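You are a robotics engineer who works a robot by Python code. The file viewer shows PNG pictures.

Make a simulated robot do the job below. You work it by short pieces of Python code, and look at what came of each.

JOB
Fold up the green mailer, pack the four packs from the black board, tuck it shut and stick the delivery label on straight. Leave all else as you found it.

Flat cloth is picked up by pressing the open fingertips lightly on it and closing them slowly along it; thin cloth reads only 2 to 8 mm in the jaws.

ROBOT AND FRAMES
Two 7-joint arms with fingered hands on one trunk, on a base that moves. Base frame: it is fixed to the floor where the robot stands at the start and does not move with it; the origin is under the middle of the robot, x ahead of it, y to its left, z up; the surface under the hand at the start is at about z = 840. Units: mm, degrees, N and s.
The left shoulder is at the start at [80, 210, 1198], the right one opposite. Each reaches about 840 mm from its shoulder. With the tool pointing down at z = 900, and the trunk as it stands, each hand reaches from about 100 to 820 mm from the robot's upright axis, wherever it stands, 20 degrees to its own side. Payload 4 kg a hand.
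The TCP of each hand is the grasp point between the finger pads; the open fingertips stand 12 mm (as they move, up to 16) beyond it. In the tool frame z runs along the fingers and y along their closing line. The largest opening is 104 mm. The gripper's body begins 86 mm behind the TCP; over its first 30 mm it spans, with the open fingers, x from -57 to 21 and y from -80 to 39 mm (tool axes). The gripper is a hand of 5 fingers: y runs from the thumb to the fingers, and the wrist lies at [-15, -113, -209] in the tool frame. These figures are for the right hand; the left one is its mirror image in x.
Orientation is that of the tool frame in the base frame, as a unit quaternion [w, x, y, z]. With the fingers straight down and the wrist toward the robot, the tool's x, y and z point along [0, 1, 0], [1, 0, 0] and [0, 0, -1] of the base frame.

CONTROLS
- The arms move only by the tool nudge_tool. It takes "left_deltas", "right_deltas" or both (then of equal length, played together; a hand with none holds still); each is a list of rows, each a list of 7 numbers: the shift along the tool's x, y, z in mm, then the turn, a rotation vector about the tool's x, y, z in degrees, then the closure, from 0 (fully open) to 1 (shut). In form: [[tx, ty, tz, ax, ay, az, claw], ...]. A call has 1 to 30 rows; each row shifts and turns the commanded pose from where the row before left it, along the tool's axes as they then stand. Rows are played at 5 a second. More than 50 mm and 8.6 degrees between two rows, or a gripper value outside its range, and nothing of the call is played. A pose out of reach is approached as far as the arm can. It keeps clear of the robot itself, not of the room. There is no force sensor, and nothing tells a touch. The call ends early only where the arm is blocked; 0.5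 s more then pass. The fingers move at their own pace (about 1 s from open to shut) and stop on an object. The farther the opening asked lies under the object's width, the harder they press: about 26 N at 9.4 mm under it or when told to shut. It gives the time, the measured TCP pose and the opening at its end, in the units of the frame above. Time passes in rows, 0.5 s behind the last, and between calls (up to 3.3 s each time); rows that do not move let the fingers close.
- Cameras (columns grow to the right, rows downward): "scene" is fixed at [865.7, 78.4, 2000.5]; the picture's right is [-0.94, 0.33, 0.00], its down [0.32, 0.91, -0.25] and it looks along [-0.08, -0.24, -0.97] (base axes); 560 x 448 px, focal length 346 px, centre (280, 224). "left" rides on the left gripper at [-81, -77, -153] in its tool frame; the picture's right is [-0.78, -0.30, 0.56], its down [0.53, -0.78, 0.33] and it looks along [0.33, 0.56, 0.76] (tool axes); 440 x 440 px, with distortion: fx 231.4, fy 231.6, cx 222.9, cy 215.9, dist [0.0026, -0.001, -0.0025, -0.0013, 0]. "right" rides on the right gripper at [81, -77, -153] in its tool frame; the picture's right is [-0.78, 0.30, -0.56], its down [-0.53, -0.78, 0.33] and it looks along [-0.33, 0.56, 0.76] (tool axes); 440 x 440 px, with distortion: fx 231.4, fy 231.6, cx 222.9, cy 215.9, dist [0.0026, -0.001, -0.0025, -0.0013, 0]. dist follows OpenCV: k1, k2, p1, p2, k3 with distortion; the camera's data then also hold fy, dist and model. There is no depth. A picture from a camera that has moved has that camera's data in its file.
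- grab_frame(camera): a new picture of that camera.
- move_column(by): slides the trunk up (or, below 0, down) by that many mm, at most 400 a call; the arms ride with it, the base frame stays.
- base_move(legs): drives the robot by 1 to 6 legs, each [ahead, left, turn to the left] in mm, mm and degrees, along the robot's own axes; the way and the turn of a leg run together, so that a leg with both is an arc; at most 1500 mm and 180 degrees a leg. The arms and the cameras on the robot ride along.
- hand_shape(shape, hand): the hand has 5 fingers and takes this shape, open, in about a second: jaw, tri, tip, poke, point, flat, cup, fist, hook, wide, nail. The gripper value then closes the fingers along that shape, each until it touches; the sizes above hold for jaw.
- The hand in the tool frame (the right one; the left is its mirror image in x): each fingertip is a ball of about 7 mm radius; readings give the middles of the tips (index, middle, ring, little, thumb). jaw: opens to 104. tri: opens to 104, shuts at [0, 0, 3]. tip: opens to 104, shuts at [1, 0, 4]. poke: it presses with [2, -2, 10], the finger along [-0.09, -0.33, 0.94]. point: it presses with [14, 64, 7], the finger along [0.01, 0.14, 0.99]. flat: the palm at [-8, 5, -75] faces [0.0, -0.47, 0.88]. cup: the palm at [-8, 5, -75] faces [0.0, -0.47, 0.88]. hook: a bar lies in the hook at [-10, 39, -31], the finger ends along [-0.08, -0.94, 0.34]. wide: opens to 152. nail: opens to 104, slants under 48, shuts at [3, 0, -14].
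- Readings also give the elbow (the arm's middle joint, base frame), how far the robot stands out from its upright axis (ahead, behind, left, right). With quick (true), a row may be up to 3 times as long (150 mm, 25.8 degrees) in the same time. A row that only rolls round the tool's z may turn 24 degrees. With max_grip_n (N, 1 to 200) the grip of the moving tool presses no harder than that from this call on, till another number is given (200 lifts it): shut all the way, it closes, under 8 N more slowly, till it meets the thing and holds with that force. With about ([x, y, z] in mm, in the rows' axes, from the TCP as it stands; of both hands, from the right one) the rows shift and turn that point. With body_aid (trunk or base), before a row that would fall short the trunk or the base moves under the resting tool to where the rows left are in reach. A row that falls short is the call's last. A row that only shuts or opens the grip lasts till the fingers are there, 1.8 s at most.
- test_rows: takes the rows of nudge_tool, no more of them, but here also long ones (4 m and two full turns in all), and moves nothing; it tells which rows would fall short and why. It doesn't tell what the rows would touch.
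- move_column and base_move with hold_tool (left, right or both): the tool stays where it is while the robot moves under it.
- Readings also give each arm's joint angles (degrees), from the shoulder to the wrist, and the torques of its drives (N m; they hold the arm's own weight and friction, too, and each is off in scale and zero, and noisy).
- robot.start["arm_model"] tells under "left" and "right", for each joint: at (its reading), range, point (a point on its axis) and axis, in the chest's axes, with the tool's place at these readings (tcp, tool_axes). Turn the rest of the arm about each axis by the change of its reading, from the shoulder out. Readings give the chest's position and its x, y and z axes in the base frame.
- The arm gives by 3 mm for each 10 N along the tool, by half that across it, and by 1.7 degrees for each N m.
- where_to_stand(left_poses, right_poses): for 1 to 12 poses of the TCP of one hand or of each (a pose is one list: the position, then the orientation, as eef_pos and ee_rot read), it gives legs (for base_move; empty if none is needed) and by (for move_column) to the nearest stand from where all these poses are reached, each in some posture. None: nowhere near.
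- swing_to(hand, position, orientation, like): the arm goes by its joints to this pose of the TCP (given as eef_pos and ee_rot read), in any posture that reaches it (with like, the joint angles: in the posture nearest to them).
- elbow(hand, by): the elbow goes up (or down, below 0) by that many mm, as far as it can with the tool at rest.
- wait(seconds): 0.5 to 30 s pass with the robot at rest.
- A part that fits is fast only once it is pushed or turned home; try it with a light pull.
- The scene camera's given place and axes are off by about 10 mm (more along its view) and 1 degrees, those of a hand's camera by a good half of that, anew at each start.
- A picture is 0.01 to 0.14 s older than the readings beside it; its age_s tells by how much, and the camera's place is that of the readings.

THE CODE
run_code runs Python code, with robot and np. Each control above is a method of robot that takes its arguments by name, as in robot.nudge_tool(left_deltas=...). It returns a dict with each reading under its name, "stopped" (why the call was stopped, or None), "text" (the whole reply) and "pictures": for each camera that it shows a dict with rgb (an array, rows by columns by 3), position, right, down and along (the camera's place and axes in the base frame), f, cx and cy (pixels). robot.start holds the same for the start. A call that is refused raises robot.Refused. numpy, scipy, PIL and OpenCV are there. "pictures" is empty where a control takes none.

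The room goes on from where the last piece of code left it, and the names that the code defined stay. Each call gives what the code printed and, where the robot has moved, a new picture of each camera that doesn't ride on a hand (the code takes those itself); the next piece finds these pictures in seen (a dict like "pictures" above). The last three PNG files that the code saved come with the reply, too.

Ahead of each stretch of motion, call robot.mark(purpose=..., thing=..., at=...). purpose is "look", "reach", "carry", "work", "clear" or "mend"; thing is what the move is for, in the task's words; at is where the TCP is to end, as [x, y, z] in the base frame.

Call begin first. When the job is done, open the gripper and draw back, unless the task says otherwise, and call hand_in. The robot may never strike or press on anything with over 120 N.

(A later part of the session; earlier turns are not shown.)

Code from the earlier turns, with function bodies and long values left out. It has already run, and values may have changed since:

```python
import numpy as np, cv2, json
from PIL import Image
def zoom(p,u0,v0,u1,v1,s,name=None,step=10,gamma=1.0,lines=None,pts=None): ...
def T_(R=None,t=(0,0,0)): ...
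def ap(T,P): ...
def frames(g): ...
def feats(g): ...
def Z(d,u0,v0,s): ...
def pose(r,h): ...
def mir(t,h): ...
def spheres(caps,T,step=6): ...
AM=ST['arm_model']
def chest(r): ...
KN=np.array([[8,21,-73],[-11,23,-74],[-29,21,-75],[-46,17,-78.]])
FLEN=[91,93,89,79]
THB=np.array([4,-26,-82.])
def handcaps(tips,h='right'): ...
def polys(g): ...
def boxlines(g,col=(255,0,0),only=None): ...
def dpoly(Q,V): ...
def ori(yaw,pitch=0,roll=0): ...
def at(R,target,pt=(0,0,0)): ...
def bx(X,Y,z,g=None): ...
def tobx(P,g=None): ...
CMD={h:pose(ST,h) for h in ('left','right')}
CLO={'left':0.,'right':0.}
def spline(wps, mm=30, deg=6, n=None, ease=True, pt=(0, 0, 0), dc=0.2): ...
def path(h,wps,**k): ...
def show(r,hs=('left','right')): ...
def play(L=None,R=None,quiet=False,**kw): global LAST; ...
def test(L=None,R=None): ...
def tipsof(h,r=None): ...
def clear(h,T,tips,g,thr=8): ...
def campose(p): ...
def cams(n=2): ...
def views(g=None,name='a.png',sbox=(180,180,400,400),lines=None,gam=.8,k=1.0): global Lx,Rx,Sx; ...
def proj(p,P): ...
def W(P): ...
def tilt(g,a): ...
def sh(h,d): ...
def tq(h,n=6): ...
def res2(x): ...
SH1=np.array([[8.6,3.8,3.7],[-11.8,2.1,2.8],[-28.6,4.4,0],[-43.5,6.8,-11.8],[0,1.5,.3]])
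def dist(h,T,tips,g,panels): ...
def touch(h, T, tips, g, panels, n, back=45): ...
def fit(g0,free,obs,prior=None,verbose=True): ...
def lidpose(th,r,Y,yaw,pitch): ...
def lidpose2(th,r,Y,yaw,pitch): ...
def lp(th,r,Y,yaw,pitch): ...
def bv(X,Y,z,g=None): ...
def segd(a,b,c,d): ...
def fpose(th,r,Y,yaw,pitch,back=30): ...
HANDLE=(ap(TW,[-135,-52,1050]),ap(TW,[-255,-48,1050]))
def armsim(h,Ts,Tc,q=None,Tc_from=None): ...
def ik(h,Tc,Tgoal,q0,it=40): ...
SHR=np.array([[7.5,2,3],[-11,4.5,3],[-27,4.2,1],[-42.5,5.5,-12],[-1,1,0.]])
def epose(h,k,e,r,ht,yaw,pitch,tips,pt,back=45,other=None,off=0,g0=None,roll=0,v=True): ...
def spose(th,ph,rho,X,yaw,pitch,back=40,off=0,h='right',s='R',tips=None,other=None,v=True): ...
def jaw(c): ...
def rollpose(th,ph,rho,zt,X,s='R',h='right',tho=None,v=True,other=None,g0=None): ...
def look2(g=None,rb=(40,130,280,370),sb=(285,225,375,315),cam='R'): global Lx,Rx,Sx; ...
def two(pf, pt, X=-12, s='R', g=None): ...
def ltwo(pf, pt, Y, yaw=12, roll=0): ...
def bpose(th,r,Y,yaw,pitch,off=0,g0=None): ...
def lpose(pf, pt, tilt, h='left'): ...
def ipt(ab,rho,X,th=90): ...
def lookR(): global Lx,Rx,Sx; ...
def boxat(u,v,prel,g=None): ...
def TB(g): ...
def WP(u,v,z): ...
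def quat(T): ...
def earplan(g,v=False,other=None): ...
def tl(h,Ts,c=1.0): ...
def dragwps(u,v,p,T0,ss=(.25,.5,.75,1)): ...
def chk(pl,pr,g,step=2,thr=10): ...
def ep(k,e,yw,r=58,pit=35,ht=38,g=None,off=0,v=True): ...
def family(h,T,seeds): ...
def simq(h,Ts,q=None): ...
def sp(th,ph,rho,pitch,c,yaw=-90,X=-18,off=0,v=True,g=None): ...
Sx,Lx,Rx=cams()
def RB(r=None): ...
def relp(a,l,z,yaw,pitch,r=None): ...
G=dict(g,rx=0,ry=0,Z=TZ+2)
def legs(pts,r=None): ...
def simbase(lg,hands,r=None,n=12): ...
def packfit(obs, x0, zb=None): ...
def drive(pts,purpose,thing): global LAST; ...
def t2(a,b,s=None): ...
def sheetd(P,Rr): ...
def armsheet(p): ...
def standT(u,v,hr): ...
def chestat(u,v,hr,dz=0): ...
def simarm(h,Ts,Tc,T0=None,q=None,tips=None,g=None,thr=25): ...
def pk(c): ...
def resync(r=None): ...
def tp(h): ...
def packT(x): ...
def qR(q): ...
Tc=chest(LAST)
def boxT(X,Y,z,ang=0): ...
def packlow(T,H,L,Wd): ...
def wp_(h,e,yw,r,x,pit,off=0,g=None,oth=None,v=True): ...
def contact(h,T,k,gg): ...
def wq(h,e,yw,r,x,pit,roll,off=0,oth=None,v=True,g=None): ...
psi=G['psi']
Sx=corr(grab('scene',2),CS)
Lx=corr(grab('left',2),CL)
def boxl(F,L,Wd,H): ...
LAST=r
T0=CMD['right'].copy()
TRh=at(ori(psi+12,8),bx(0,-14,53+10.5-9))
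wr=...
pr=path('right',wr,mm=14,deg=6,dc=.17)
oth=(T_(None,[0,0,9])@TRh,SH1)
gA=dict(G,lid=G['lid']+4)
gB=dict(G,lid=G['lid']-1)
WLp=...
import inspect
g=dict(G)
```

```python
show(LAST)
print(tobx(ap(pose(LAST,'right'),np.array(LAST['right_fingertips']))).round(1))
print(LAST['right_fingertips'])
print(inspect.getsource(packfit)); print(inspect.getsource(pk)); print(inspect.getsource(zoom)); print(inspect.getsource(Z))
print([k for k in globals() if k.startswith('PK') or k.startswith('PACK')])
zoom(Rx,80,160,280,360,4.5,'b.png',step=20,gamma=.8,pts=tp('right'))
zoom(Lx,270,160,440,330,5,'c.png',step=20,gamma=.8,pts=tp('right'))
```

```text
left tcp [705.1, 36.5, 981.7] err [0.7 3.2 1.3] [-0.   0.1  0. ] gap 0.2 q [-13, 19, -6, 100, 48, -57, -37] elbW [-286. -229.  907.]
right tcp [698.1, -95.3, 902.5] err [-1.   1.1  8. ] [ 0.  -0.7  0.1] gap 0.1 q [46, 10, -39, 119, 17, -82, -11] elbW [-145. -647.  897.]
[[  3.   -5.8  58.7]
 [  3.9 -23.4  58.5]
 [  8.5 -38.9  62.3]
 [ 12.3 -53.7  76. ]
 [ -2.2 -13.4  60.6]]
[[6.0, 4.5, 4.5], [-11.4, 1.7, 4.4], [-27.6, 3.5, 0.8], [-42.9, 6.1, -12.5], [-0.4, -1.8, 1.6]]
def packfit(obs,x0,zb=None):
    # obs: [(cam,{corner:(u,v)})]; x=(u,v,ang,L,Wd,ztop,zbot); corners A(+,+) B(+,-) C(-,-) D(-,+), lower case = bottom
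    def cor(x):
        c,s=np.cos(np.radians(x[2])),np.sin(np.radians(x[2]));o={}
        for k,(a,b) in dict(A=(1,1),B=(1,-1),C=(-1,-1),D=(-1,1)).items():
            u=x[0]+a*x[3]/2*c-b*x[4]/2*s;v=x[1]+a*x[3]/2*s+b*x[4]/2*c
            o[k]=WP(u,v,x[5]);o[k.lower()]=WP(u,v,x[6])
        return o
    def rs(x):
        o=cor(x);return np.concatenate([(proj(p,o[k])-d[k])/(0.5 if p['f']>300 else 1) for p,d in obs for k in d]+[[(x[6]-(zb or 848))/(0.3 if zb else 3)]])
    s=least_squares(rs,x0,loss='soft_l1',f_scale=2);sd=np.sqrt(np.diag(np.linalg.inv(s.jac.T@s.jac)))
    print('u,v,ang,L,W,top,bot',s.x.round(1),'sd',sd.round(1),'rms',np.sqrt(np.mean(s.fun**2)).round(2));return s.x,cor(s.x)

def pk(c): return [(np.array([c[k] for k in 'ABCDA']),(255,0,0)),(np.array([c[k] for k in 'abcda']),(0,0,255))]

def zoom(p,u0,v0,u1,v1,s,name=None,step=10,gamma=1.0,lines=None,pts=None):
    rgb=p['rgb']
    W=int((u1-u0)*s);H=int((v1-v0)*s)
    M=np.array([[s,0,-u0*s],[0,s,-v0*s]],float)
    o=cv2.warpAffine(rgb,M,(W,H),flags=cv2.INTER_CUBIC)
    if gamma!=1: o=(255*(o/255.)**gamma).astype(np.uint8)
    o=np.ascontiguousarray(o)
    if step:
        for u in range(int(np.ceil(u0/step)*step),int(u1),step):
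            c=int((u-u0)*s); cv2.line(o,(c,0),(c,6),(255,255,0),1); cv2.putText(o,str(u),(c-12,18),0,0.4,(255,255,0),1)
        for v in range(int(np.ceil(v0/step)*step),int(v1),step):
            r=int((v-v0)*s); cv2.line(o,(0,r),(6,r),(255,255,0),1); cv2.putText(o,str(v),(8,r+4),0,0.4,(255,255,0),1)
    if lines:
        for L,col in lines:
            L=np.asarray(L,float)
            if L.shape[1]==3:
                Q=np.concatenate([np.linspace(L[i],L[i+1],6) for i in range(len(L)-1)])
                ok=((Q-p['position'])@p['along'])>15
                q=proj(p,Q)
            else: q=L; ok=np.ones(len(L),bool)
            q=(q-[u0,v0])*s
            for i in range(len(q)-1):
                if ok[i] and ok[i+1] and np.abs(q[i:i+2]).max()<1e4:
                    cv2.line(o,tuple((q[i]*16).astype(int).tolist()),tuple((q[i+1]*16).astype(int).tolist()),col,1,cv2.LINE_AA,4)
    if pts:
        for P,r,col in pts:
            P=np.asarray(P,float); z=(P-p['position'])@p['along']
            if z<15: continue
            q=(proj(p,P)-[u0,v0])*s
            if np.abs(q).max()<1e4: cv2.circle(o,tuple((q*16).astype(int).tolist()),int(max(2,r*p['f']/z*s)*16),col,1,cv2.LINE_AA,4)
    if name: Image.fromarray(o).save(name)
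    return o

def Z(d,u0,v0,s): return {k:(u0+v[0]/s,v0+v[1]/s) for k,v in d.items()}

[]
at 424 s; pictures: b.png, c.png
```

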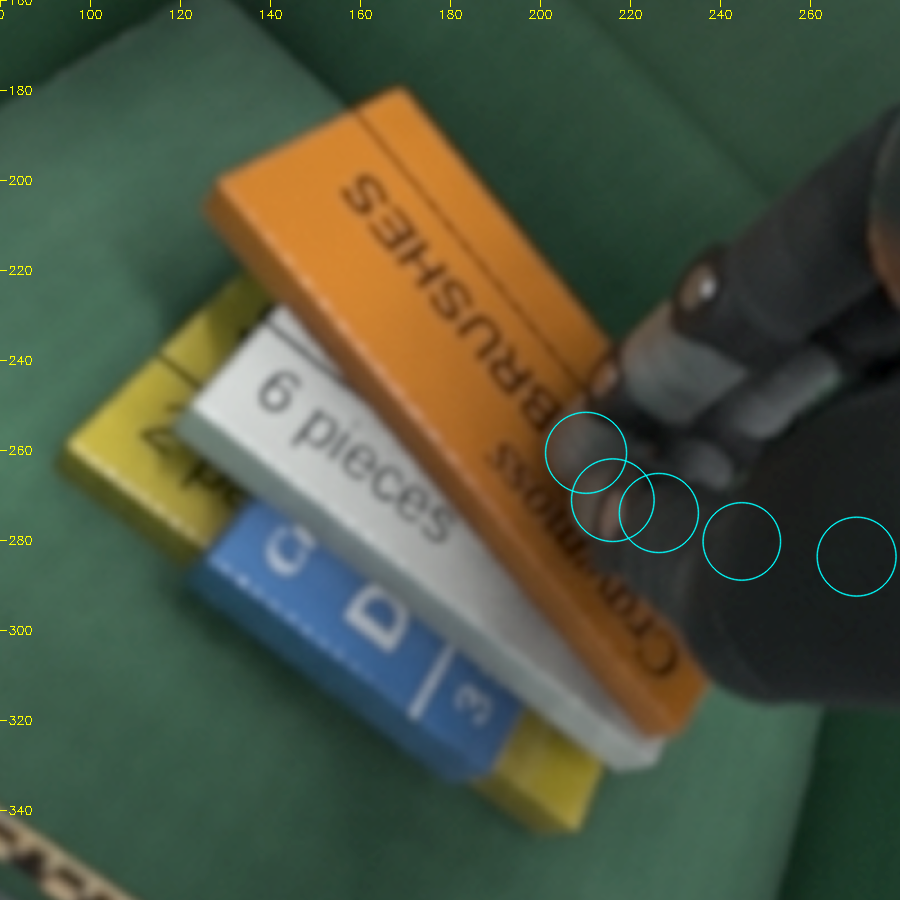

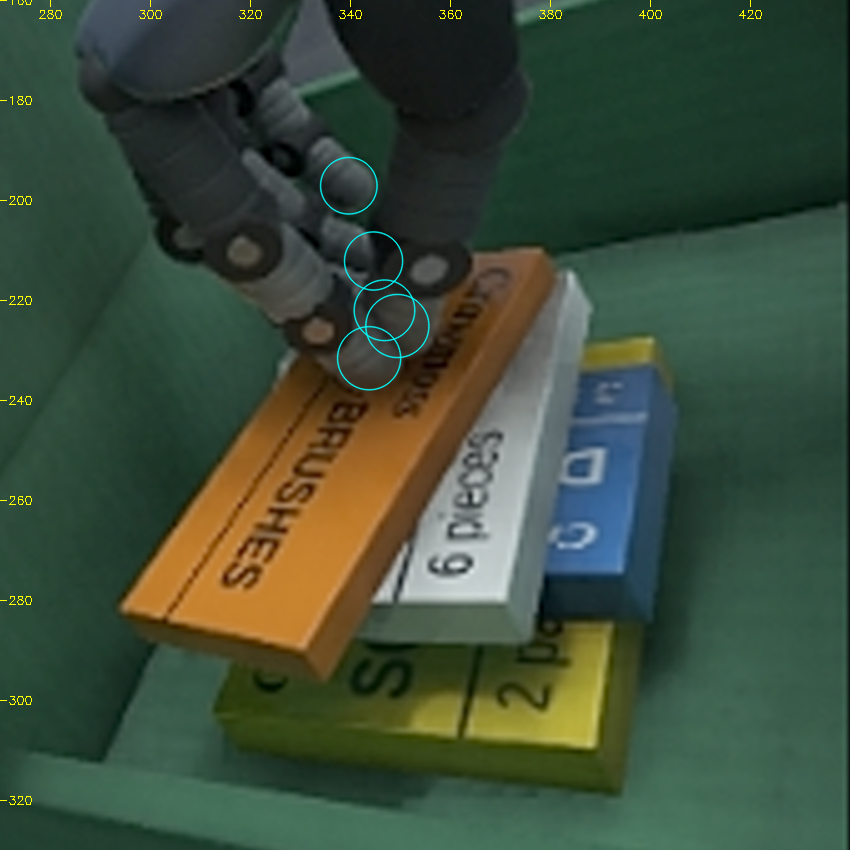

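```python
for lid in (10,15):
    g=dict(G);g['lid']=lid;g['WL']=100
    print(lid,{k:proj(Lx,v).round().tolist() for k,v in feats(g).items() if k[0] in 'lwt'})
g=dict(G);g['lid']=13;g['WL']=100
zoom(Lx,80,30,360,320,3.2,'b.png',step=20,gamma=.8,lines=boxlines(g))
zoom(Sx,250,180,360,300,8,'c.png',step=10,gamma=.8,lines=boxlines(g))
```

```text
10 {'lrL': [234.0, 301.0], 'lfL': [145.0, 178.0], 'w1L': [224.0, 188.0], 'w0L': [259.0, 248.0], 'lrR': [306.0, 188.0], 'lfR': [265.0, 94.0], 'w1R': [320.0, 93.0], 'w0R': [335.0, 135.0]}
15 {'lrL': [234.0, 301.0], 'lfL': [153.0, 175.0], 'w1L': [239.0, 193.0], 'w0L': [268.0, 253.0], 'lrR': [306.0, 188.0], 'lfR': [274.0, 90.0], 'w1R': [331.0, 93.0], 'w0R': [340.0, 138.0]}
at 424 s; pictures: b.png, c.png
```

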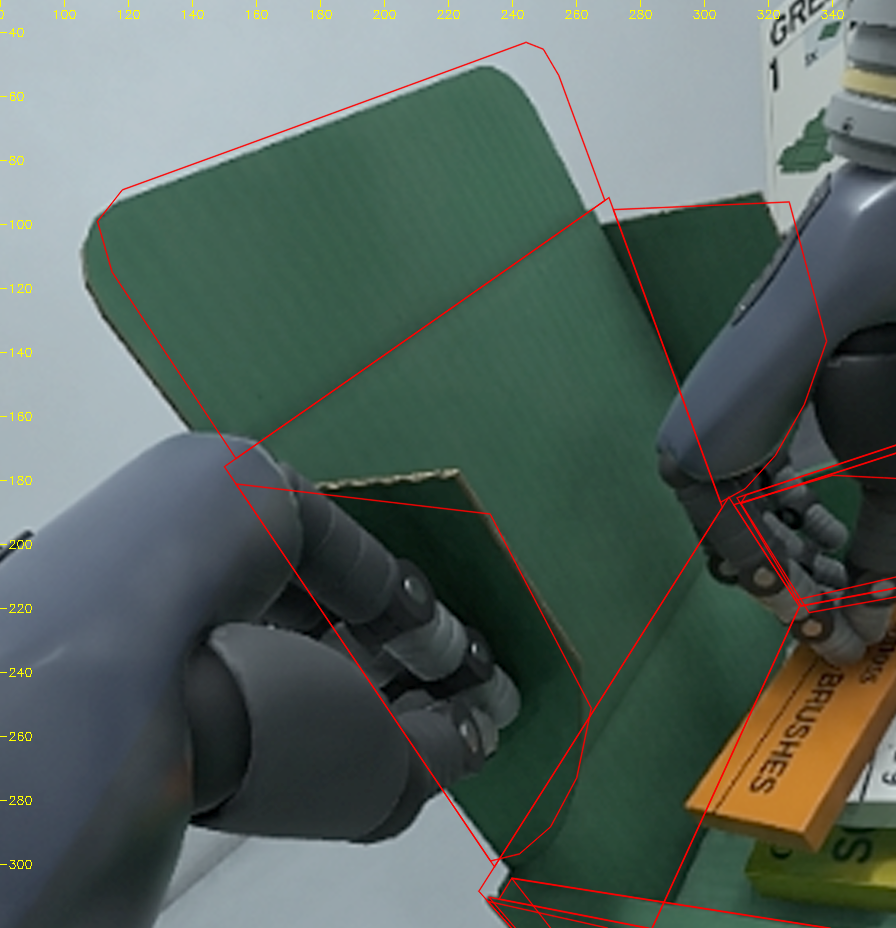

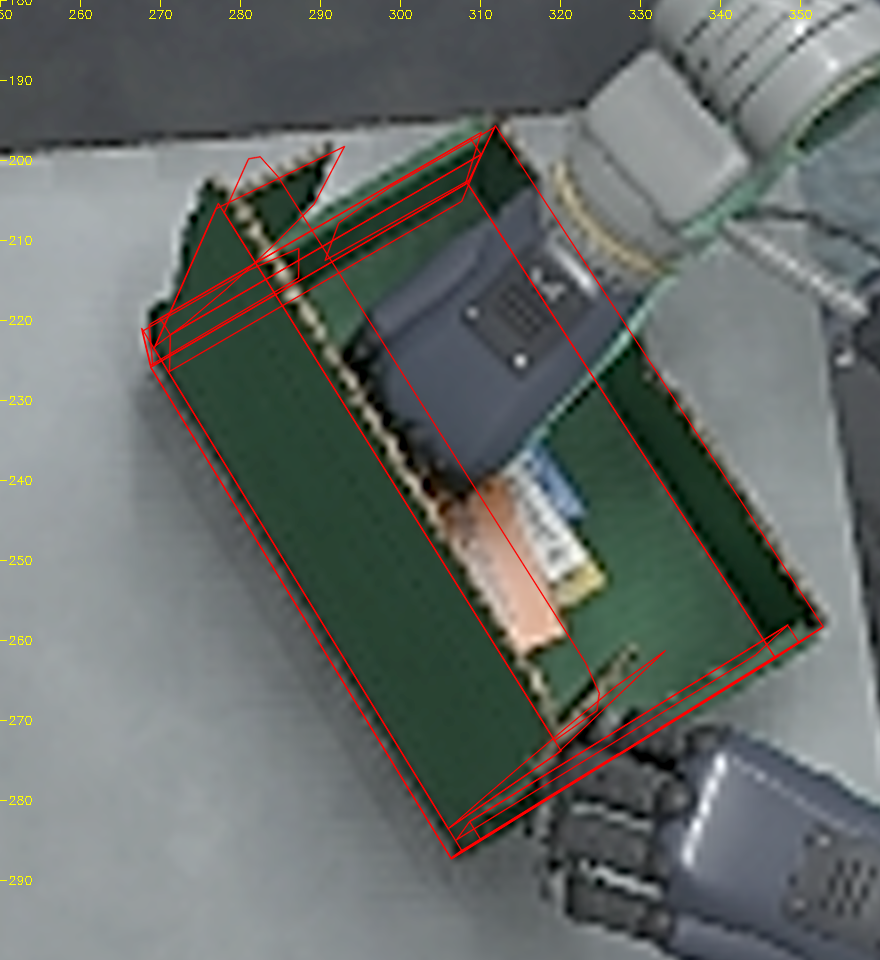

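```python
def wingang(h,T,lid,k):
    for e in np.arange(60,181,1.):
        g=dict(G);g['lid']=lid;g[k]=e
        P,Rr,N=spheres(handcaps(SHR,h),T);Fm=frames(g)[k];Q=ap(np.linalg.inv(Fm),P)
        d=dpoly(Q,polys(g)[k])-Rr
        if d.min()>0 and Q[d.argmin(),2]<0: return e,N[d.argmin()],Q[d.argmin()].round()
    return None
for i in (4,5,6,7):
    print(i,[(lid,wingang('left',WLp[i],lid,'WL')) for lid in (-15,-4,9,15)])
print('now',wingang('left',pose(LAST,'left'),9,'WL'))
```

```text
4 [(-15, (np.float64(99.0), 'f1b', array([ 60., -72., -11.]))), (-4, (np.float64(107.0), 'f0b', array([ 62., -79., -12.]))), (9, (np.float64(114.0), 'f0b', array([ 42., -91., -11.]))), (15, (np.float64(125.0), 'f1b', array([ 13., -93., -11.])))]
5 [(-15, (np.float64(125.0), 'f1c', array([ 56., -50., -10.]))), (-4, (np.float64(132.0), 'f1c', array([ 47., -59., -10.]))), (9, None), (15, None)]
6 [(-15, (np.float64(140.0), 'f2c', array([ 47., -52., -10.]))), (-4, (np.float64(152.0), 'f2c', array([ 39., -59., -11.]))), (9, None), (15, None)]
7 [(-15, (np.float64(153.0), 'f2c', array([ 51., -51., -10.]))), (-4, (np.float64(165.0), 'f2c', array([ 45., -56., -11.]))), (9, None), (15, None)]
now (np.float64(111.0), 'f0b', array([ 40., -93., -11.]))
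at 424 s; pictures: none, as the robot has not moved
```

```python
play(path('left',WLp[5:],mm=12,deg=4))
g=dict(G);g['WL']=160;g['lid']=-8
views(g,sbox=(230,160,400,320))
```

```text
left tcp [729.4, -20.1, 973.0] err [-0.7  1.1  1.4] [ 0.1 -0.  -0.1] gap 0.2 q [-27, 15, -7, 96, 25, -28, -21] elbW [-303. -250.  900.]
at 428 s; pictures: scene, a.png, s.png
```

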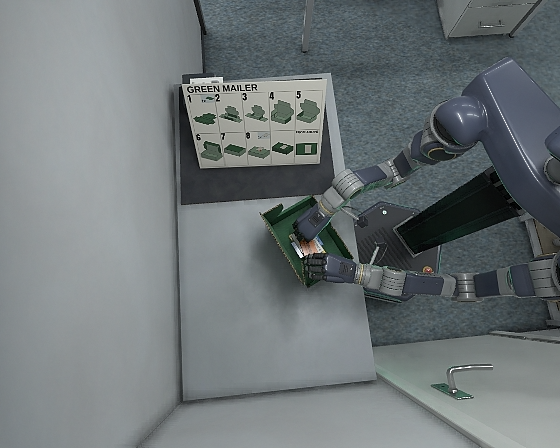

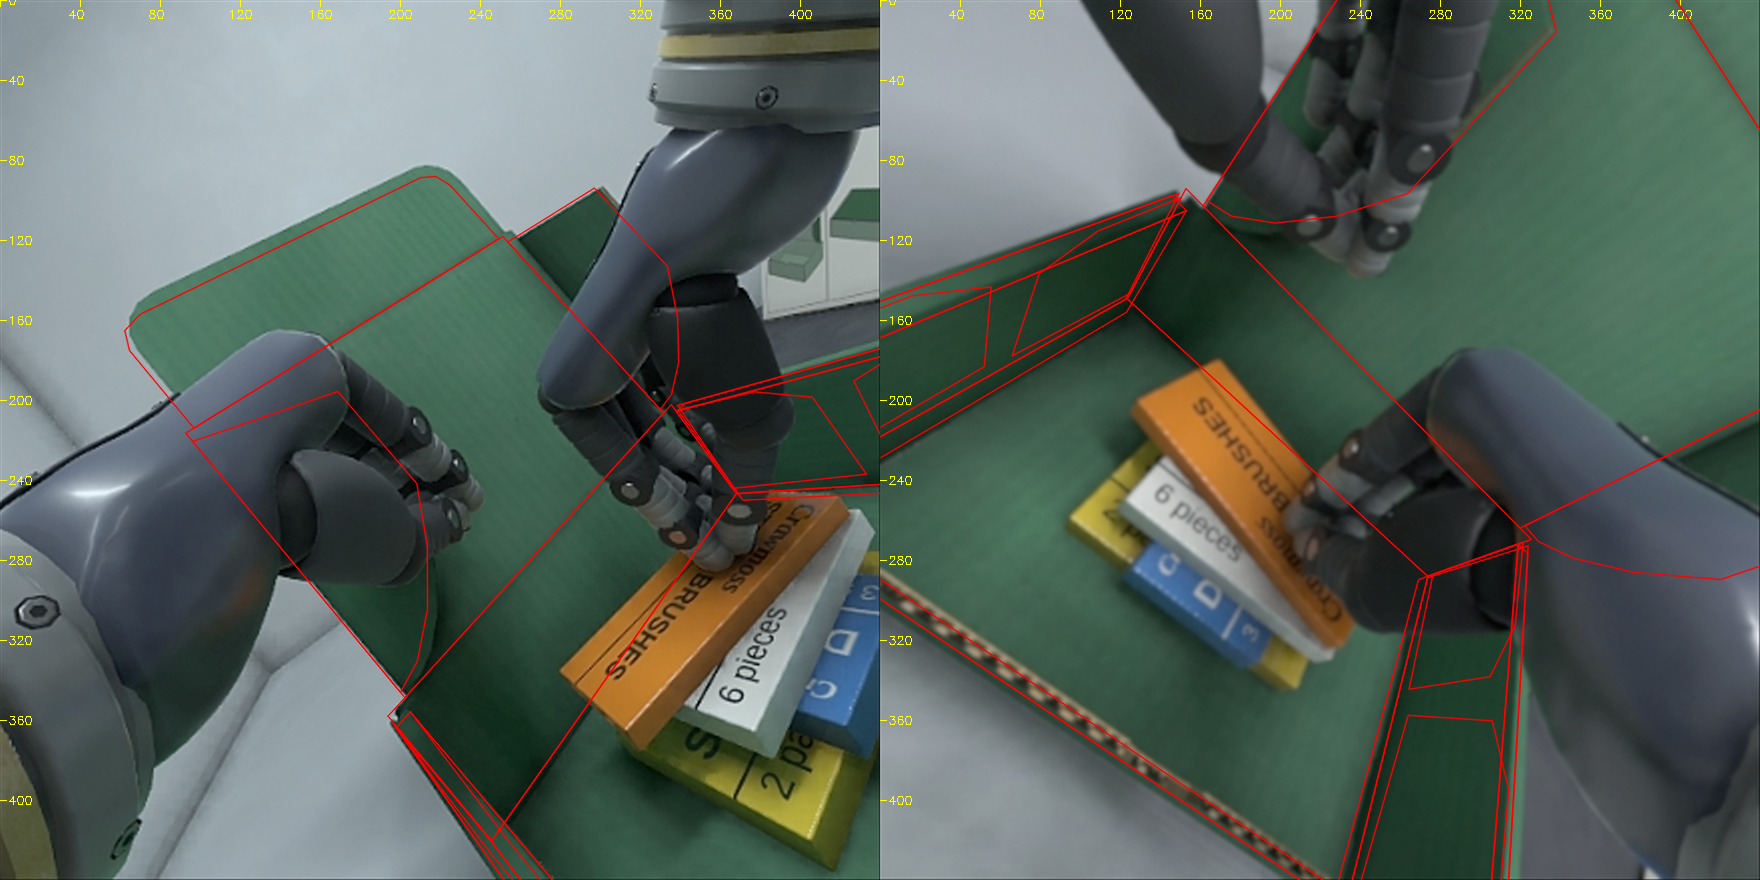

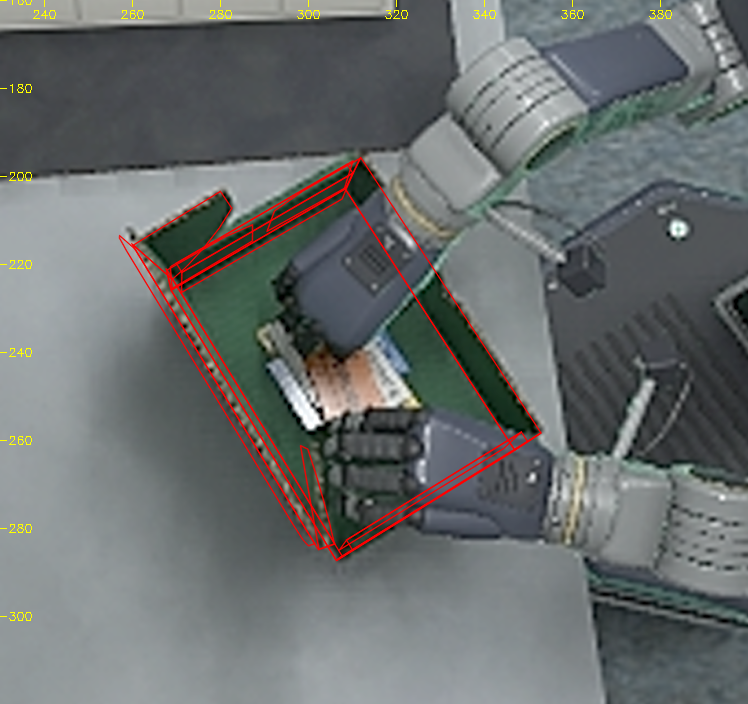

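```python
print(SHR,SH1)
print(AM['left']['range'],AM['right']['range'])
print(tobx(np.array(LAST['chest_position'] if 'chest_position' in LAST else Tc[:3,3])).round())
print([k for k in LAST])
```

```text
[[  7.5   2.    3. ]
 [-11.    4.5   3. ]
 [-27.    4.2   1. ]
 [-42.5   5.5 -12. ]
 [ -1.    1.    0. ]] [[  8.6   3.8   3.7]
 [-11.8   2.1   2.8]
 [-28.6   4.4   0. ]
 [-43.5   6.8 -11.8]
 [  0.    1.5   0.3]]
[[-107.0, 107.0], [-66.0, 124.0], [-147.0, 147.0], [2.0, 147.0], [-164.0, 164.0], [-115.0, 115.0], [-172.0, 172.0]] [[-107.0, 107.0], [-66.0, 124.0], [-147.0, 147.0], [2.0, 147.0], [-164.0, 164.0], [-115.0, 115.0], [-172.0, 172.0]]
[-466.  190.  357.]
['stopped', 'text', 'clock', 'left_eef_pos', 'left_ee_rot', 'left_finger_gap', 'left_shape', 'left_fingertips', 'left_joint angles', 'left_joint torques', 'left_elbow', 'right_eef_pos', 'right_ee_rot', 'right_finger_gap', 'right_shape', 'right_fingertips', 'right_joint angles', 'right_joint torques', 'right_elbow', "left joints allow a turn about the tool's z of", 'trunk travel left (down, up)', 'robot x, y, heading', 'stands out', 'chest position', 'chest axes', 'pictures']
at 428 s; pictures: none, as the robot has not moved
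```

```python
import PIL.ImageDraw as ID
print(KN,THB,FLEN)
HG=np.array([82.6,75.8]);LL,LT=154.,62.
def hpose(h,X,z,pit,c,Y=0,yaw=0,roll=0,g=None):
    g=g or G
    return at(ori(g['psi']+yaw,pit,roll),bx(X,Y,z,g),mir(jaw(c)[1],h))
def circ2(h,T,c):
    P,Rr,N=spheres(handcaps(jaw(c),h),T,3);Q=tobx(P);ok=np.abs(Q[:,1])<112
    grp=np.array([int(n[1]) if n[0]=='f' and n[1].isdigit() else 4 if n[0]=='t' else 5 for n in N])
    return Q[:,[0,2]],Rr,grp,ok,N
def chain(a,t,Hh=HG):
    a,t=np.radians([a,t]);d1=np.array([-np.cos(a),np.sin(a)]);d2=np.array([-np.cos(a-t),np.sin(a-t)]);E=Hh+LL*d1
    return E,E+LT*d2,d1,d2
def sim2(frs,mu=0.6,a0=96.,t0=0.,My=270.,ey=65.,kc=1.5,sub=60,ext=None,st=None,mu_w=0.45):
    # frs: list of (Q,Rr,grp,ok,N); returns states
    a,t,ar,tr=(a0,t0,a0,t0) if st is None else st;k=My/ey;ts={};out=[]
    for i in range(len(frs)):
        Q0=frs[max(i-1,0)][0];Q1,Rr,grp,ok,N=frs[i]
        if len(Q0)!=len(Q1): Q0=Q1
        Qp=Q0
        for j in range(sub):
            Q=Q0+(Q1-Q0)*min(1,(j+1)/(sub*0.7));dQ=Q-Qp;Qp=Q
            E,Tp,d1,d2=chain(a,t);Ma=-k*(a-ar)*1.04-22*np.cos(np.radians(a))+(ext(i,a,t) if ext else 0);Mt=-k*(t-tr);Kh=np.diag([k*1.04,k]);cs=[];Fs=np.zeros(2);new={}
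            for pn,(A,d,L) in enumerate(((HG,d1,LL),(E,d2,LT))):
                s=np.clip((Q-A)@d,0,L);C=A+s[:,None]*d;v=C-Q;dd=np.linalg.norm(v,axis=1);pen=np.where(ok,Rr+1.5-dd,-9)
                if pen.max()<=0: continue
                for gi in range(6):
                    m=np.where(grp==gi,pen,-9);b=m.argmax()
                    if m[b]<=0: continue
                    n=v[b]/dd[b];tg=np.array([-n[1],n[0]]);c=C[b]
                    Ja=np.array([c[1]-HG[1],-(c[0]-HG[0])])*np.pi/180;Jt=-np.array([c[1]-E[1],-(c[0]-E[0])])*np.pi/180*pn
                    fn=kc*m[b];ft=ts.get((pn,gi),0)+kc*(dQ[b]@tg);ft=np.clip(ft,-mu*fn,mu*fn);F=fn*n+ft*tg
                    Ma+=F@Ja*180/np.pi;Mt+=F@Jt*180/np.pi;J=np.c_[Ja,Jt];Kh=Kh+kc*J.T@J*180/np.pi;new[(pn,gi)]=(ft,tg@J,fn);Fs+=F
                    cs.append((N[b],'LT'[pn],round(s[b]),round(fn,1),round(ft/fn,2)))
            dx=np.linalg.solve(Kh,[Ma,Mt])*0.7;dx*=min(1,0.6/max(np.abs(dx).max(),1e-9));a+=dx[0];t+=dx[1]
            ts={kk:np.clip(v[0]-kc*(v[1]@dx),-mu*v[2],mu*v[2]) for kk,v in new.items()}
            ar=np.clip(ar,a-ey,a+ey);tr=np.clip(tr,t-ey,t+ey)
        out.append((a,t,ar,tr,cs,Fs))
    return out
def draw2(frs,out,idx,name='b.png',sc=1.25,cols=5):
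    w,h=int(330*sc),int(380*sc);rows=(len(idx)+cols-1)//cols;im=Image.new('RGB',(w*cols,h*rows),'white');d=ID.Draw(im)
    for n,i in enumerate(idx):
        ox,oy=(n%cols)*w,(n//cols)*h;f=lambda p:(ox+(p[0]+200)*sc,oy+(375-p[1])*sc)
        Q,Rr,grp,ok,N=frs[i]
        for q,r,gi,nm in zip(Q,Rr,grp,N):
            if nm in('cam','rod','wr') or q[0]<-200+r or q[1]>375-r: continue
            x,y=f(q);d.ellipse([x-r*sc,y-r*sc,x+r*sc,y+r*sc],outline=[(200,0,0),(230,120,0),(150,150,0),(0,150,150),(0,0,220),(150,150,150)][gi])
        E,Tp,_,_=chain(*out[i][:2]);d.line([f(p) for p in [(-86,72.4),(-80,2),(80,2),HG,E,Tp]],fill=(0,120,0),width=3)
        d.text((ox+5,oy+5),f'{i} a={out[i][0]:.0f} t={out[i][1]:.0f} F={out[i][5].round(1)}',fill=(0,0,0))
    im.save(name)
def frs_of(h,wps,mm=4,deg=1.5):
    p=[wps[0]]+spline(wps,mm=mm,deg=deg,ease=False,pt=mir(jaw(wps[0][1])[1],h));return [circ2(h,T,c) for T,c in p],p
c=0.45
print(chain(96,0))
wp=[(hpose('left',*w,c,Y=20),c) for w in [(122,303,62),(126,276,62),(112,284,78),(90,270,80),(62,250,75),(50,228,65)]]
fr,p=frs_of('left',wp);o=sim2(fr)
draw2(fr,o,np.linspace(0,len(fr)-1,10).astype(int))
for i in range(0,len(fr),3): print(i,np.round(o[i][:2]),o[i][4])
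```

```text
[[  8.  21. -73.]
 [-11.  23. -74.]
 [-29.  21. -75.]
 [-46.  17. -78.]] [  4. -26. -82.] [91, 93, 89, 79]
(array([ 98.69738334, 228.95637189]), array([105.17814807, 290.6167294 ]), array([0.10452846, 0.9945219 ]), array([0.10452846, 0.9945219 ]))
0 [97.  0.] []
3 [97. -0.] [('f3c', 'T', 62, np.float64(0.9), np.float64(0.58))]
6 [104.  28.] [('f0b', 'T', 62, np.float64(1.0), np.float64(0.22)), ('f2c', 'T', 62, np.float64(0.6), np.float64(0.2)), ('f3c', 'T', 62, np.float64(4.0), np.float64(0.48))]
9 [105.  30.] [('f0b', 'T', 62, np.float64(1.0), np.float64(0.03)), ('f2c', 'T', 62, np.float64(0.4), np.float64(-0.1)), ('f3c', 'T', 62, np.float64(4.1), np.float64(0.48))]
12 [103.  28.] [('f0b', 'T', 62, np.float64(0.9), np.float64(-0.28)), ('f2b', 'T', 62, np.float64(0.5), np.float64(-0.4)), ('f3c', 'T', 62, np.float64(4.1), np.float64(0.47))]
15 [100.  25.] [('f0b', 'T', 62, np.float64(0.9), np.float64(-0.4)), ('f2b', 'T', 62, np.float64(0.4), np.float64(-0.29)), ('f3c', 'T', 62, np.float64(3.9), np.float64(0.55))]
18 [99. 27.] [('f0b', 'T', 62, np.float64(1.0), np.float64(-0.27)), ('f2b', 'T', 62, np.float64(0.4), np.float64(-0.02)), ('f3c', 'T', 62, np.float64(3.6), np.float64(0.6))]
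21 [100.  40.] [('f0b', 'T', 62, np.float64(1.1), np.float64(-0.03)), ('f2b', 'T', 62, np.float64(0.5), np.float64(0.48)), ('f3c', 'T', 62, np.float64(3.5), np.float64(0.6))]
24 [100.  53.] [('f0b', 'T', 62, np.float64(1.2), np.float64(0.56)), ('f2b', 'T', 62, np.float64(0.5), np.float64(0.6)), ('f3c', 'T', 62, np.float64(3.3), np.float64(0.6))]
27 [98. 59.] [('f0b', 'T', 62, np.float64(1.4), np.float64(0.47)), ('f2b', 'T', 62, np.float64(0.7), np.float64(0.35)), ('f3c', 'T', 62, np.float64(3.4), np.float64(0.3))]
30 [96. 64.] [('f0b', 'T', 62, np.float64(1.3), np.float64(0.58)), ('f2b', 'T', 62, np.float64(0.6), np.float64(0.58)), ('f3c', 'T', 62, np.float64(3.4), np.float64(0.36))]
33 [94. 70.] [('f0c', 'T', 36, np.float64(2.0), np.float64(0.6)), ('f1c', 'T', 36, np.float64(2.0), np.float64(0.6)), ('f2c', 'T', 40, np.float64(1.3), np.float64(0.6)), ('f3c', 'T', 53, np.float64(1.3), np.float64(0.6))]
36 [93. 82.] [('f0c', 'T', 35, np.float64(3.3), np.float64(0.31)), ('f1c', 'T', 35, np.float64(3.3), np.float64(0.31)), ('f2c', 'T', 38, np.float64(1.0), np.float64(0.6))]
39 [91. 98.] [('f0c', 'T', 34, np.float64(4.0), np.float64(0.07)), ('f1c', 'T', 34, np.float64(4.0), np.float64(0.07)), ('f2c', 'T', 36, np.float64(0.1), np.float64(0.5))]
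at 428 s; pictures: none, as the robot has not moved
```

```python
draw2(fr,o,np.linspace(0,len(fr)-1,10).astype(int),sc=1.1)
```

```text
at 428 s; pictures: b.png
```

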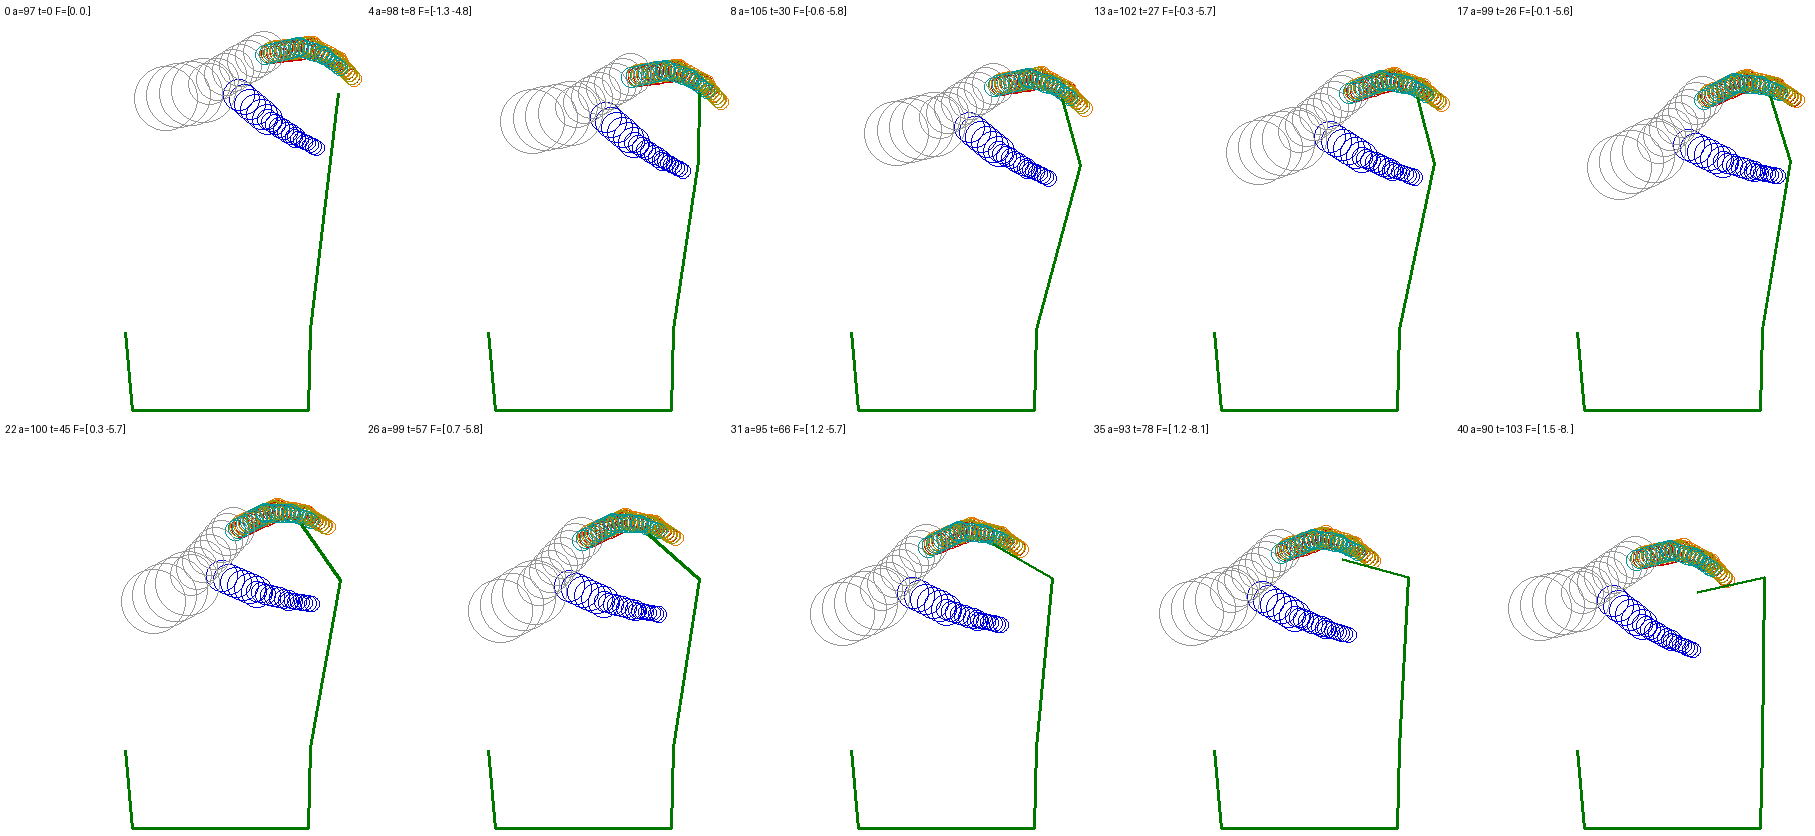

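```python
Tc=chest(LAST)
def gA(a,t=105,**k):
    g=dict(G);g.update(lid=92-a,tuck=t,WL=90,WR=86);g.update(k);return g
def tuckpt(a,t,s,r=8.5):
    E,Tp,d1,d2=chain(a,t);n=np.array([d2[1],-d2[0]]);return E+s*d2+r*n
print(tuckpt(96,0,30),tuckpt(22,105,42))
for yaw in (0,-10,-20):
  for Y in (20,50):
    Ts=[hpose('left',*w,0.35,Y=Y,yaw=yaw) for w in [(60,290,75),(110,298,80),(95,250,78),(*tuckpt(105,105,50),72),(*tuckpt(65,105,48),60),(*tuckpt(40,105,45),52),(*tuckpt(18,105,42),46)]]
    print(yaw,Y);q=None
    q=LAST['left_joint angles'];T0=CMD['left']
    for T in Ts:
        for Ti,c in spline([(T0,0),(T,0)],mm=20,deg=5,ease=False): q,e,p=ik('left',Tc,Ti,q)
        T0=T;print('   ',q.round().astype(int).tolist(),round(e),W(p[3]).round(),'handle',round(min(segd(p[3],p[5],*HANDLE)-55,segd(p[1],p[3],*HANDLE)-60)))
```

```text
[110.28667335 257.90353681] [-73.74146832  92.83836644]
0 20
    [-59, 33, -5, 72, -104, -60, 84] 0 [-238. -328.  936.] handle 185
    [-53, 39, -5, 62, -113, -56, 96] 0 [-210. -325.  950.] handle 182
    [-55, 35, -6, 60, -113, -60, 100] 0 [-227. -321.  940.] handle 181
    [-58, 32, -5, 66, -105, -61, 92] 0 [-243. -323.  932.] handle 183
    [-70, 25, -8, 79, -90, -75, 78] 0 [-285. -321.  916.] handle 186
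    [-74, 22, -9, 79, -84, -82, 79] 0 [-298. -318.  912.] handle 187
    [-76, 21, -9, 75, -79, -84, 84] 0 [-305. -314.  909.] handle 186
0 50
    [-57, 29, -5, 79, -102, -57, 82] 0 [-254. -313.  925.] handle 180
    [-51, 34, -4, 69, -112, -52, 95] 0 [-227. -311.  937.] handle 177
    [-53, 30, -5, 67, -113, -56, 99] 0 [-244. -307.  927.] handle 176
    [-56, 27, -5, 73, -104, -58, 90] 0 [-261. -307.  921.] handle 178
    [-67, 19, -9, 86, -90, -74, 76] 0 [-302. -301.  907.] handle 180
    [-72, 17, -10, 86, -84, -82, 77] 0 [-315. -295.  904.] handle 180
    [-73, 15, -11, 82, -79, -83, 82] 0 [-321. -290.  902.] handle 179
-10 20
    [-57, 27, -2, 81, -102, -45, 85] 0 [-262. -310.  921.] handle 179
    [-51, 33, -2, 70, -115, -41, 101] 0 [-232. -310.  934.] handle 177
    [-52, 29, -3, 69, -116, -45, 105] 0 [-251. -304.  924.] handle 176
    [-56, 25, -2, 75, -105, -46, 93] 0 [-269. -304.  917.] handle 177
    [-68, 17, -6, 89, -88, -62, 76] 0 [-312. -293.  904.] handle 179
    [-72, 14, -8, 89, -82, -70, 76] 0 [-325. -286.  901.] handle 178
    [-73, 12, -9, 85, -78, -72, 80] 0 [-332. -281.  900.] handle 177
-10 50
    [-55, 23, -1, 87, -100, -42, 83] 0 [-278. -297.  913.] handle 176
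    [-49, 29, -1, 77, -114, -38, 100] 0 [-248. -298.  924.] handle 172
    [-50, 24, -2, 75, -116, -42, 105] 0 [-268. -291.  915.] handle 172
    [-54, 21, -2, 81, -104, -43, 92] 0 [-287. -290.  909.] handle 174
    [-65, 12, -7, 95, -87, -60, 75] 0 [-331. -274.  899.] handle 174
    [-69, 9, -9, 95, -82, -68, 75] 0 [-344. -265.  897.] handle 173
    [-70, 7, -10, 91, -78, -71, 79] 0 [-351. -259.  897.] handle 171
-20 20
    [-57, 22, 4, 88, -100, -29, 87] 0 [-282. -300.  912.] handle 177
    [-49, 29, 2, 77, -121, -26, 111] 0 [-248. -299.  924.] handle 173
    [-50, 24, 1, 75, -124, -31, 116] 0 [-269. -292.  915.] handle 172
    [-55, 20, 3, 82, -108, -30, 98] 0 [-290. -292.  909.] handle 175
    [-67, 10, -1, 97, -83, -47, 73] 0 [-339. -272.  898.] handle 174
    [-71, 7, -4, 97, -78, -55, 72] 0 [-354. -260.  897.] handle 172
    [-72, 5, -5, 93, -76, -57, 76] 0 [-360. -253.  896.] handle 171
-20 50
    [-55, 18, 5, 93, -97, -26, 85] 0 [-298. -288.  906.] handle 174
    [-47, 25, 4, 82, -122, -23, 112] 0 [-264. -289.  917.] handle 170
    [-48, 20, 2, 80, -125, -27, 117] 0 [-286. -281.  908.] handle 169
    [-53, 16, 4, 87, -107, -27, 98] 0 [-308. -280.  903.] handle 172
    [-64, 5, -1, 102, -82, -44, 73] 0 [-359. -254.  896.] handle 171
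    [-68, 1, -5, 103, -78, -53, 72] 0 [-375. -240.  897.] handle 169
    [-69, -1, -6, 99, -76, -55, 75] 0 [-382. -233.  897.] handle 167
at 428 s; pictures: none, as the robot has not moved
```

```python
def lidpt(a,x,r=8.5):
    E,Tp,d1,d2=chain(a,0);n=np.array([d1[1],-d1[0]]);return HG+x*d1+r*n
def rlid(a,x,Y,yaw,pit,roll=0,off=0,g=None):
    g=g or gA(a);n=frames(g)['lid'][:3,2];X,z=lidpt(a,x)
    T=at(ori(g['psi']+yaw,pit,roll),bx(X,Y,z,g),SHR[0]);T,k,nm,s=touch('right',T,SHR,g,['lid'],n,back=70)
    return T_(None,n*off)@T,nm,contact('right',T,'lid',g)
res=[]
for yaw in (35,50,65,80):
  for pit in (0,15,30):
    for roll in (0,-15,15):
      q=np.array(LAST['right_joint angles'],float);T0=CMD['right'];row=[];ws=999;lim=99;em=0
      Ts=[sh('right',bv(-40,-40,70)),at(ori(G['psi']+yaw,pit,roll),bx(-20,-170,150),SHR[0])]
      for a in (70,50,22):
        T,nm,c=rlid(a,50,-80,yaw,pit,roll);Ts.append(T);row.append((nm,int(c[0]),int(c[1])))
      for T in Ts:
        for Ti,c in spline([(T0,0),(T,0)],mm=25,deg=7,ease=False):
            q,e,p=ik('right',Tc,Ti,q);ws=min(ws,armsheet(p));em=max(em,e);rg=np.array(AM['right']['range']);lim=min(lim,np.minimum(q-rg[:,0],rg[:,1]-q).min())
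        T0=T
      print(yaw,pit,roll,row,'sheet',ws,'lim',round(lim),'e',round(em),q.round().astype(int).tolist(),W(p[3]).round())
```

```text
35 0 0 [('ta', 103, -97), ('f0c', 50, -80), ('f0c', 50, -80)] sheet 46 lim 4 e 0 [47, 40, -31, 95, 48, -97, -30] [  -9. -697.  957.]
35 0 -15 [('fl', 173, -96), ('f0c', 50, -80), ('f0c', 50, -80)] sheet 61 lim 9 e 0 [47, 35, -36, 106, 35, -93, -34] [ -31. -690.  941.]
35 0 15 [('f0c', 50, -80), ('f0c', 50, -80), ('f0c', 50, -80)] sheet 27 lim 3 e 0 [50, 46, -33, 83, 62, -98, -27] [   9. -714.  976.]
35 15 0 [('ta', 133, -111), ('f0c', 50, -80), ('f0c', 50, -80)] sheet 43 lim 12 e 0 [53, 30, -28, 99, 55, -88, -40] [ -56. -694.  929.]
35 15 -15 [('fl', 167, -116), ('ta', 103, -94), ('f0c', 50, -80)] sheet 68 lim 17 e 0 [54, 24, -31, 108, 45, -82, -47] [ -83. -682.  917.]
35 15 15 [('ta', 95, -113), ('f0c', 50, -80), ('f0c', 50, -80)] sheet 24 lim 8 e 0 [52, 35, -26, 89, 64, -92, -34] [ -37. -700.  941.]
35 30 0 [('ta', 124, -121), ('ta', 97, -110), ('f0c', 50, -80)] sheet 22 lim 17 e 0 [58, 21, -25, 99, 67, -80, -53] [-101. -679.  911.]
35 30 -15 [('fl', 153, -134), ('ta', 134, -108), ('f0c', 50, -80)] sheet 40 lim 17 e 0 [59, 16, -27, 106, 61, -75, -64] [-124. -667.  904.]
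35 30 15 [('ta', 89, -117), ('ta', 92, -117), ('f0c', 50, -80)] sheet 6 lim 15 e 0 [57, 25, -23, 91, 72, -83, -44] [ -82. -687.  918.]
50 0 0 [('f0c', 50, -80), ('f0c', 50, -80), ('f0c', 50, -80)] sheet 37 lim 1 e 0 [46, 44, -31, 87, 57, -100, -44] [   8. -701.  971.]
50 0 -15 [('ta', 139, -89), ('f0c', 50, -80), ('f0c', 50, -80)] sheet 54 lim 6 e 0 [48, 37, -34, 100, 46, -95, -49] [ -22. -697.  949.]
50 0 15 [('f0c', 50, -80), ('f0c', 50, -80), ('f0c', 50, -80)] sheet 19 lim 2 e 0 [50, 53, -40, 73, 73, -100, -39] [  33. -727. 1006.]
50 15 0 [('ta', 104, -111), ('f0c', 50, -80), ('f0c', 50, -80)] sheet 28 lim 6 e 0 [52, 37, -27, 89, 66, -94, -53] [ -27. -703.  947.]
50 15 -15 [('ta', 134, -107), ('f0c', 50, -80), ('f0c', 50, -80)] sheet 43 lim 11 e 0 [54, 30, -29, 100, 59, -88, -61] [ -58. -695.  929.]
50 15 15 [('ta', 91, -116), ('f0c', 50, -80), ('f0c', 50, -80)] sheet 19 lim 2 e 0 [49, 42, -26, 77, 72, -98, -46] [  -3. -706.  964.]
50 30 0 [('ta', 90, -117), ('ta', 91, -117), ('f0c', 50, -80)] sheet 6 lim 11 e 0 [56, 30, -24, 87, 77, -89, -63] [ -59. -698.  929.]
50 30 -15 [('ta', 117, -121), ('ta', 96, -111), ('f0c', 50, -80)] sheet 15 lim 14 e 0 [58, 25, -25, 95, 73, -85, -74] [ -84. -689.  918.]
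50 30 15 [('ta', 85, -122), ('f0c', 50, -80), ('f0c', 50, -80)] sheet -1 lim 7 e 0 [54, 35, -23, 78, 81, -93, -53] [ -39. -702.  940.]
65 0 0 [('f0c', 50, -80), ('f0c', 50, -80), ('f0c', 50, -80)] sheet 23 lim 2 e 0 [50, 52, -42, 79, 70, -99, -55] [  29. -728. 1001.]
65 0 -15 [('ta', 138, -98), ('f0c', 50, -80), ('f0c', 50, -80)] sheet 43 lim 3 e 0 [48, 41, -33, 94, 56, -98, -63] [  -7. -703.  960.]
65 0 15 [('f0c', 50, -80), ('f0c', 50, -80), ('f0c', 50, -80)] sheet 13 lim 3 e 0 [50, 62, -52, 63, 86, -100, -52] [  59. -740. 1047.]
65 15 0 [('ta', 94, -113), ('f0c', 50, -80), ('f0c', 50, -80)] sheet 15 lim 3 e 0 [53, 45, -34, 77, 77, -98, -64] [   3. -723.  975.]
65 15 -15 [('ta', 131, -118), ('f0c', 50, -80), ('f0c', 50, -80)] sheet 28 lim 5 e 0 [53, 37, -28, 89, 69, -95, -73] [ -29. -705.  947.]
65 15 15 [('f0c', 50, -80), ('f0c', 50, -80), ('f0c', 50, -80)] sheet 8 lim 2 e 0 [52, 53, -41, 63, 88, -99, -58] [  31. -734. 1007.]
65 30 0 [('ta', 86, -122), ('f0c', 50, -80), ('f0c', 50, -80)] sheet 4 lim 2 e 0 [52, 40, -25, 73, 85, -98, -73] [ -17. -707.  955.]
65 30 -15 [('palm', 136, -113), ('f0c', 50, -80), ('f0c', 50, -80)] sheet 3 lim 6 e 0 [55, 34, -25, 82, 83, -94, -84] [ -43. -704.  939.]
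65 30 15 [('f0c', 50, -80), ('f0c', 50, -80), ('f0c', 50, -80)] sheet -3 lim 2 e 0 [53, 46, -32, 62, 92, -99, -64] [   4. -723.  976.]
80 0 0 [('f0c', 50, -80), ('f0c', 50, -80), ('f0c', 50, -80)] sheet 14 lim 3 e 0 [51, 60, -52, 71, 83, -99, -68] [  51. -744. 1039.]
80 0 -15 [('ta', 136, -104), ('f0c', 50, -80), ('f0c', 50, -80)] sheet 26 lim 3 e 0 [53, 48, -41, 86, 70, -98, -74] [  13. -729.  986.]
80 0 15 [('f0c', 50, -80), ('f0c', 50, -80), ('f0c', 50, -80)] sheet 15 lim 1 e 0 [46, 70, -61, 53, 96, -103, -67] [  83. -731. 1084.]
80 15 0 [('f0c', 50, -80), ('f0c', 50, -80), ('f0c', 50, -80)] sheet 6 lim 3 e 0 [54, 56, -47, 65, 92, -99, -76] [  35. -747. 1020.]
80 15 -15 [('ta', 95, -112), ('f0c', 50, -80), ('f0c', 50, -80)] sheet 15 lim 1 e 0 [53, 45, -34, 78, 80, -99, -84] [   1. -724.  974.]
80 15 15 [('f0c', 50, -80), ('f0c', 50, -80), ('f0c', 50, -80)] sheet 11 lim 1 e 0 [49, 65, -57, 50, 104, -101, -72] [  67. -743. 1063.]
80 30 0 [('f0c', 50, -80), ('f0c', 50, -80), ('f0c', 50, -80)] sheet -4 lim 1 e 0 [54, 53, -43, 57, 101, -100, -84] [  24. -742. 1005.]
80 30 -15 [('palm', 132, -112), ('f0c', 50, -80), ('f0c', 50, -80)] sheet -10 lim 4 e 0 [58, 47, -41, 67, 99, -97, -94] [  -2. -745.  982.]
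80 30 15 [('f0c', 50, -80), ('f0c', 50, -80), ('f0c', 50, -80)] sheet 0 lim 2 e 0 [52, 61, -56, 45, 114, -101, -78] [  52. -750. 1044.]
at 428 s; pictures: none, as the robot has not moved
```

```python
YL,YAWL=25,-8
def edgepose(a,t,pit,c,d=13,press=0):
    # hand pose with the tuck's edge on the middle finger's pad, d mm from the tip's middle
    E,Tp,d1,d2=chain(a,t);T=hpose('left',0,0,pit,c,Y=YL,yaw=YAWL);cp={n:(p,q,r) for n,p,q,r in handcaps(jaw(c),'left')}
    p,q,r=cp['f1c'];p,q=tobx(ap(T,p))[[0,2]],tobx(ap(T,q))[[0,2]];e=(p-q)/np.linalg.norm(p-q);n=np.array([-e[1],e[0]]);n=n if n[1]<0 else -n
    cpt=q+e*d+n*(r+1.5);tip=Tp-cpt+press*(HG-Tp)/np.linalg.norm(HG-Tp);return tip,np.degrees(np.arctan2(e[1],-e[0]))
def thumbgap(a,t,X,z,pit,c):
    T=hpose('left',X,z,pit,c,Y=YL,yaw=YAWL);return dist('left',T,jaw(c)*1,gA(a,t),['lid'])
for c in (0.45,0.3):
  print('c',c)
  for a,t in [(96,0),(100,15),(103,30),(106,45),(108,60),(110,75),(111,90)]:
    o_=[]
    for pit in (62,68,74,80,86):
        (X,z),sl=edgepose(a,t,pit,c);o_.append((pit,round(X),round(z),round(sl),round(thumbgap(a,t,X,z,pit,c)[0])))
    print(a,t,o_)
```

```text
c 0.45
96 0 [(62, 120, 286, 50, 7), (68, 120, 288, 44, -1), (74, 121, 289, 38, -7), (80, 121, 291, 32, -7), (86, 121, 293, 26, -6)]
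100 15 [(62, 119, 285, 50, 18), (68, 119, 286, 44, 11), (74, 119, 288, 38, 3), (80, 119, 290, 32, -4), (86, 119, 291, 26, -6)]
103 30 [(62, 114, 281, 50, 29), (68, 114, 282, 44, 22), (74, 115, 284, 38, 15), (80, 115, 285, 32, 8), (86, 115, 287, 26, 1)]
106 45 [(62, 110, 274, 50, 38), (68, 110, 275, 44, 31), (74, 110, 277, 38, 24), (80, 111, 278, 32, 17), (86, 110, 280, 26, 10)]
108 60 [(62, 104, 264, 50, 42), (68, 104, 265, 44, 38), (74, 104, 267, 38, 31), (80, 104, 269, 32, 24), (86, 104, 270, 26, 18)]
110 75 [(62, 99, 252, 50, 41), (68, 100, 253, 44, 41), (74, 100, 255, 38, 35), (80, 100, 256, 32, 28), (86, 100, 258, 26, 22)]
111 90 [(62, 95, 237, 50, 40), (68, 95, 239, 44, 40), (74, 95, 240, 38, 36), (80, 95, 242, 32, 29), (86, 95, 244, 26, 23)]
c 0.3
96 0 [(62, 121, 288, 43, 12), (68, 121, 290, 37, 4), (74, 121, 291, 31, -5), (80, 121, 293, 25, -7), (86, 120, 295, 18, -6)]
100 15 [(62, 119, 287, 43, 22), (68, 119, 288, 37, 14), (74, 119, 290, 31, 5), (80, 119, 292, 25, -3), (86, 119, 293, 18, -6)]
103 30 [(62, 114, 283, 43, 33), (68, 115, 284, 37, 24), (74, 115, 286, 31, 16), (80, 114, 287, 25, 7), (86, 114, 289, 18, -1)]
106 45 [(62, 110, 276, 43, 42), (68, 110, 277, 37, 33), (74, 111, 279, 31, 24), (80, 110, 280, 25, 16), (86, 110, 282, 18, 8)]
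108 60 [(62, 104, 266, 43, 44), (68, 104, 267, 37, 40), (74, 104, 269, 31, 31), (80, 104, 271, 25, 23), (86, 104, 272, 18, 15)]
110 75 [(62, 100, 254, 43, 41), (68, 100, 255, 37, 42), (74, 100, 257, 31, 35), (80, 100, 258, 25, 27), (86, 100, 260, 18, 19)]
111 90 [(62, 95, 239, 43, 40), (68, 95, 241, 37, 40), (74, 95, 243, 31, 35), (80, 95, 244, 25, 27), (86, 95, 246, 18, 19)]
at 428 s; pictures: none, as the robot has not moved
```

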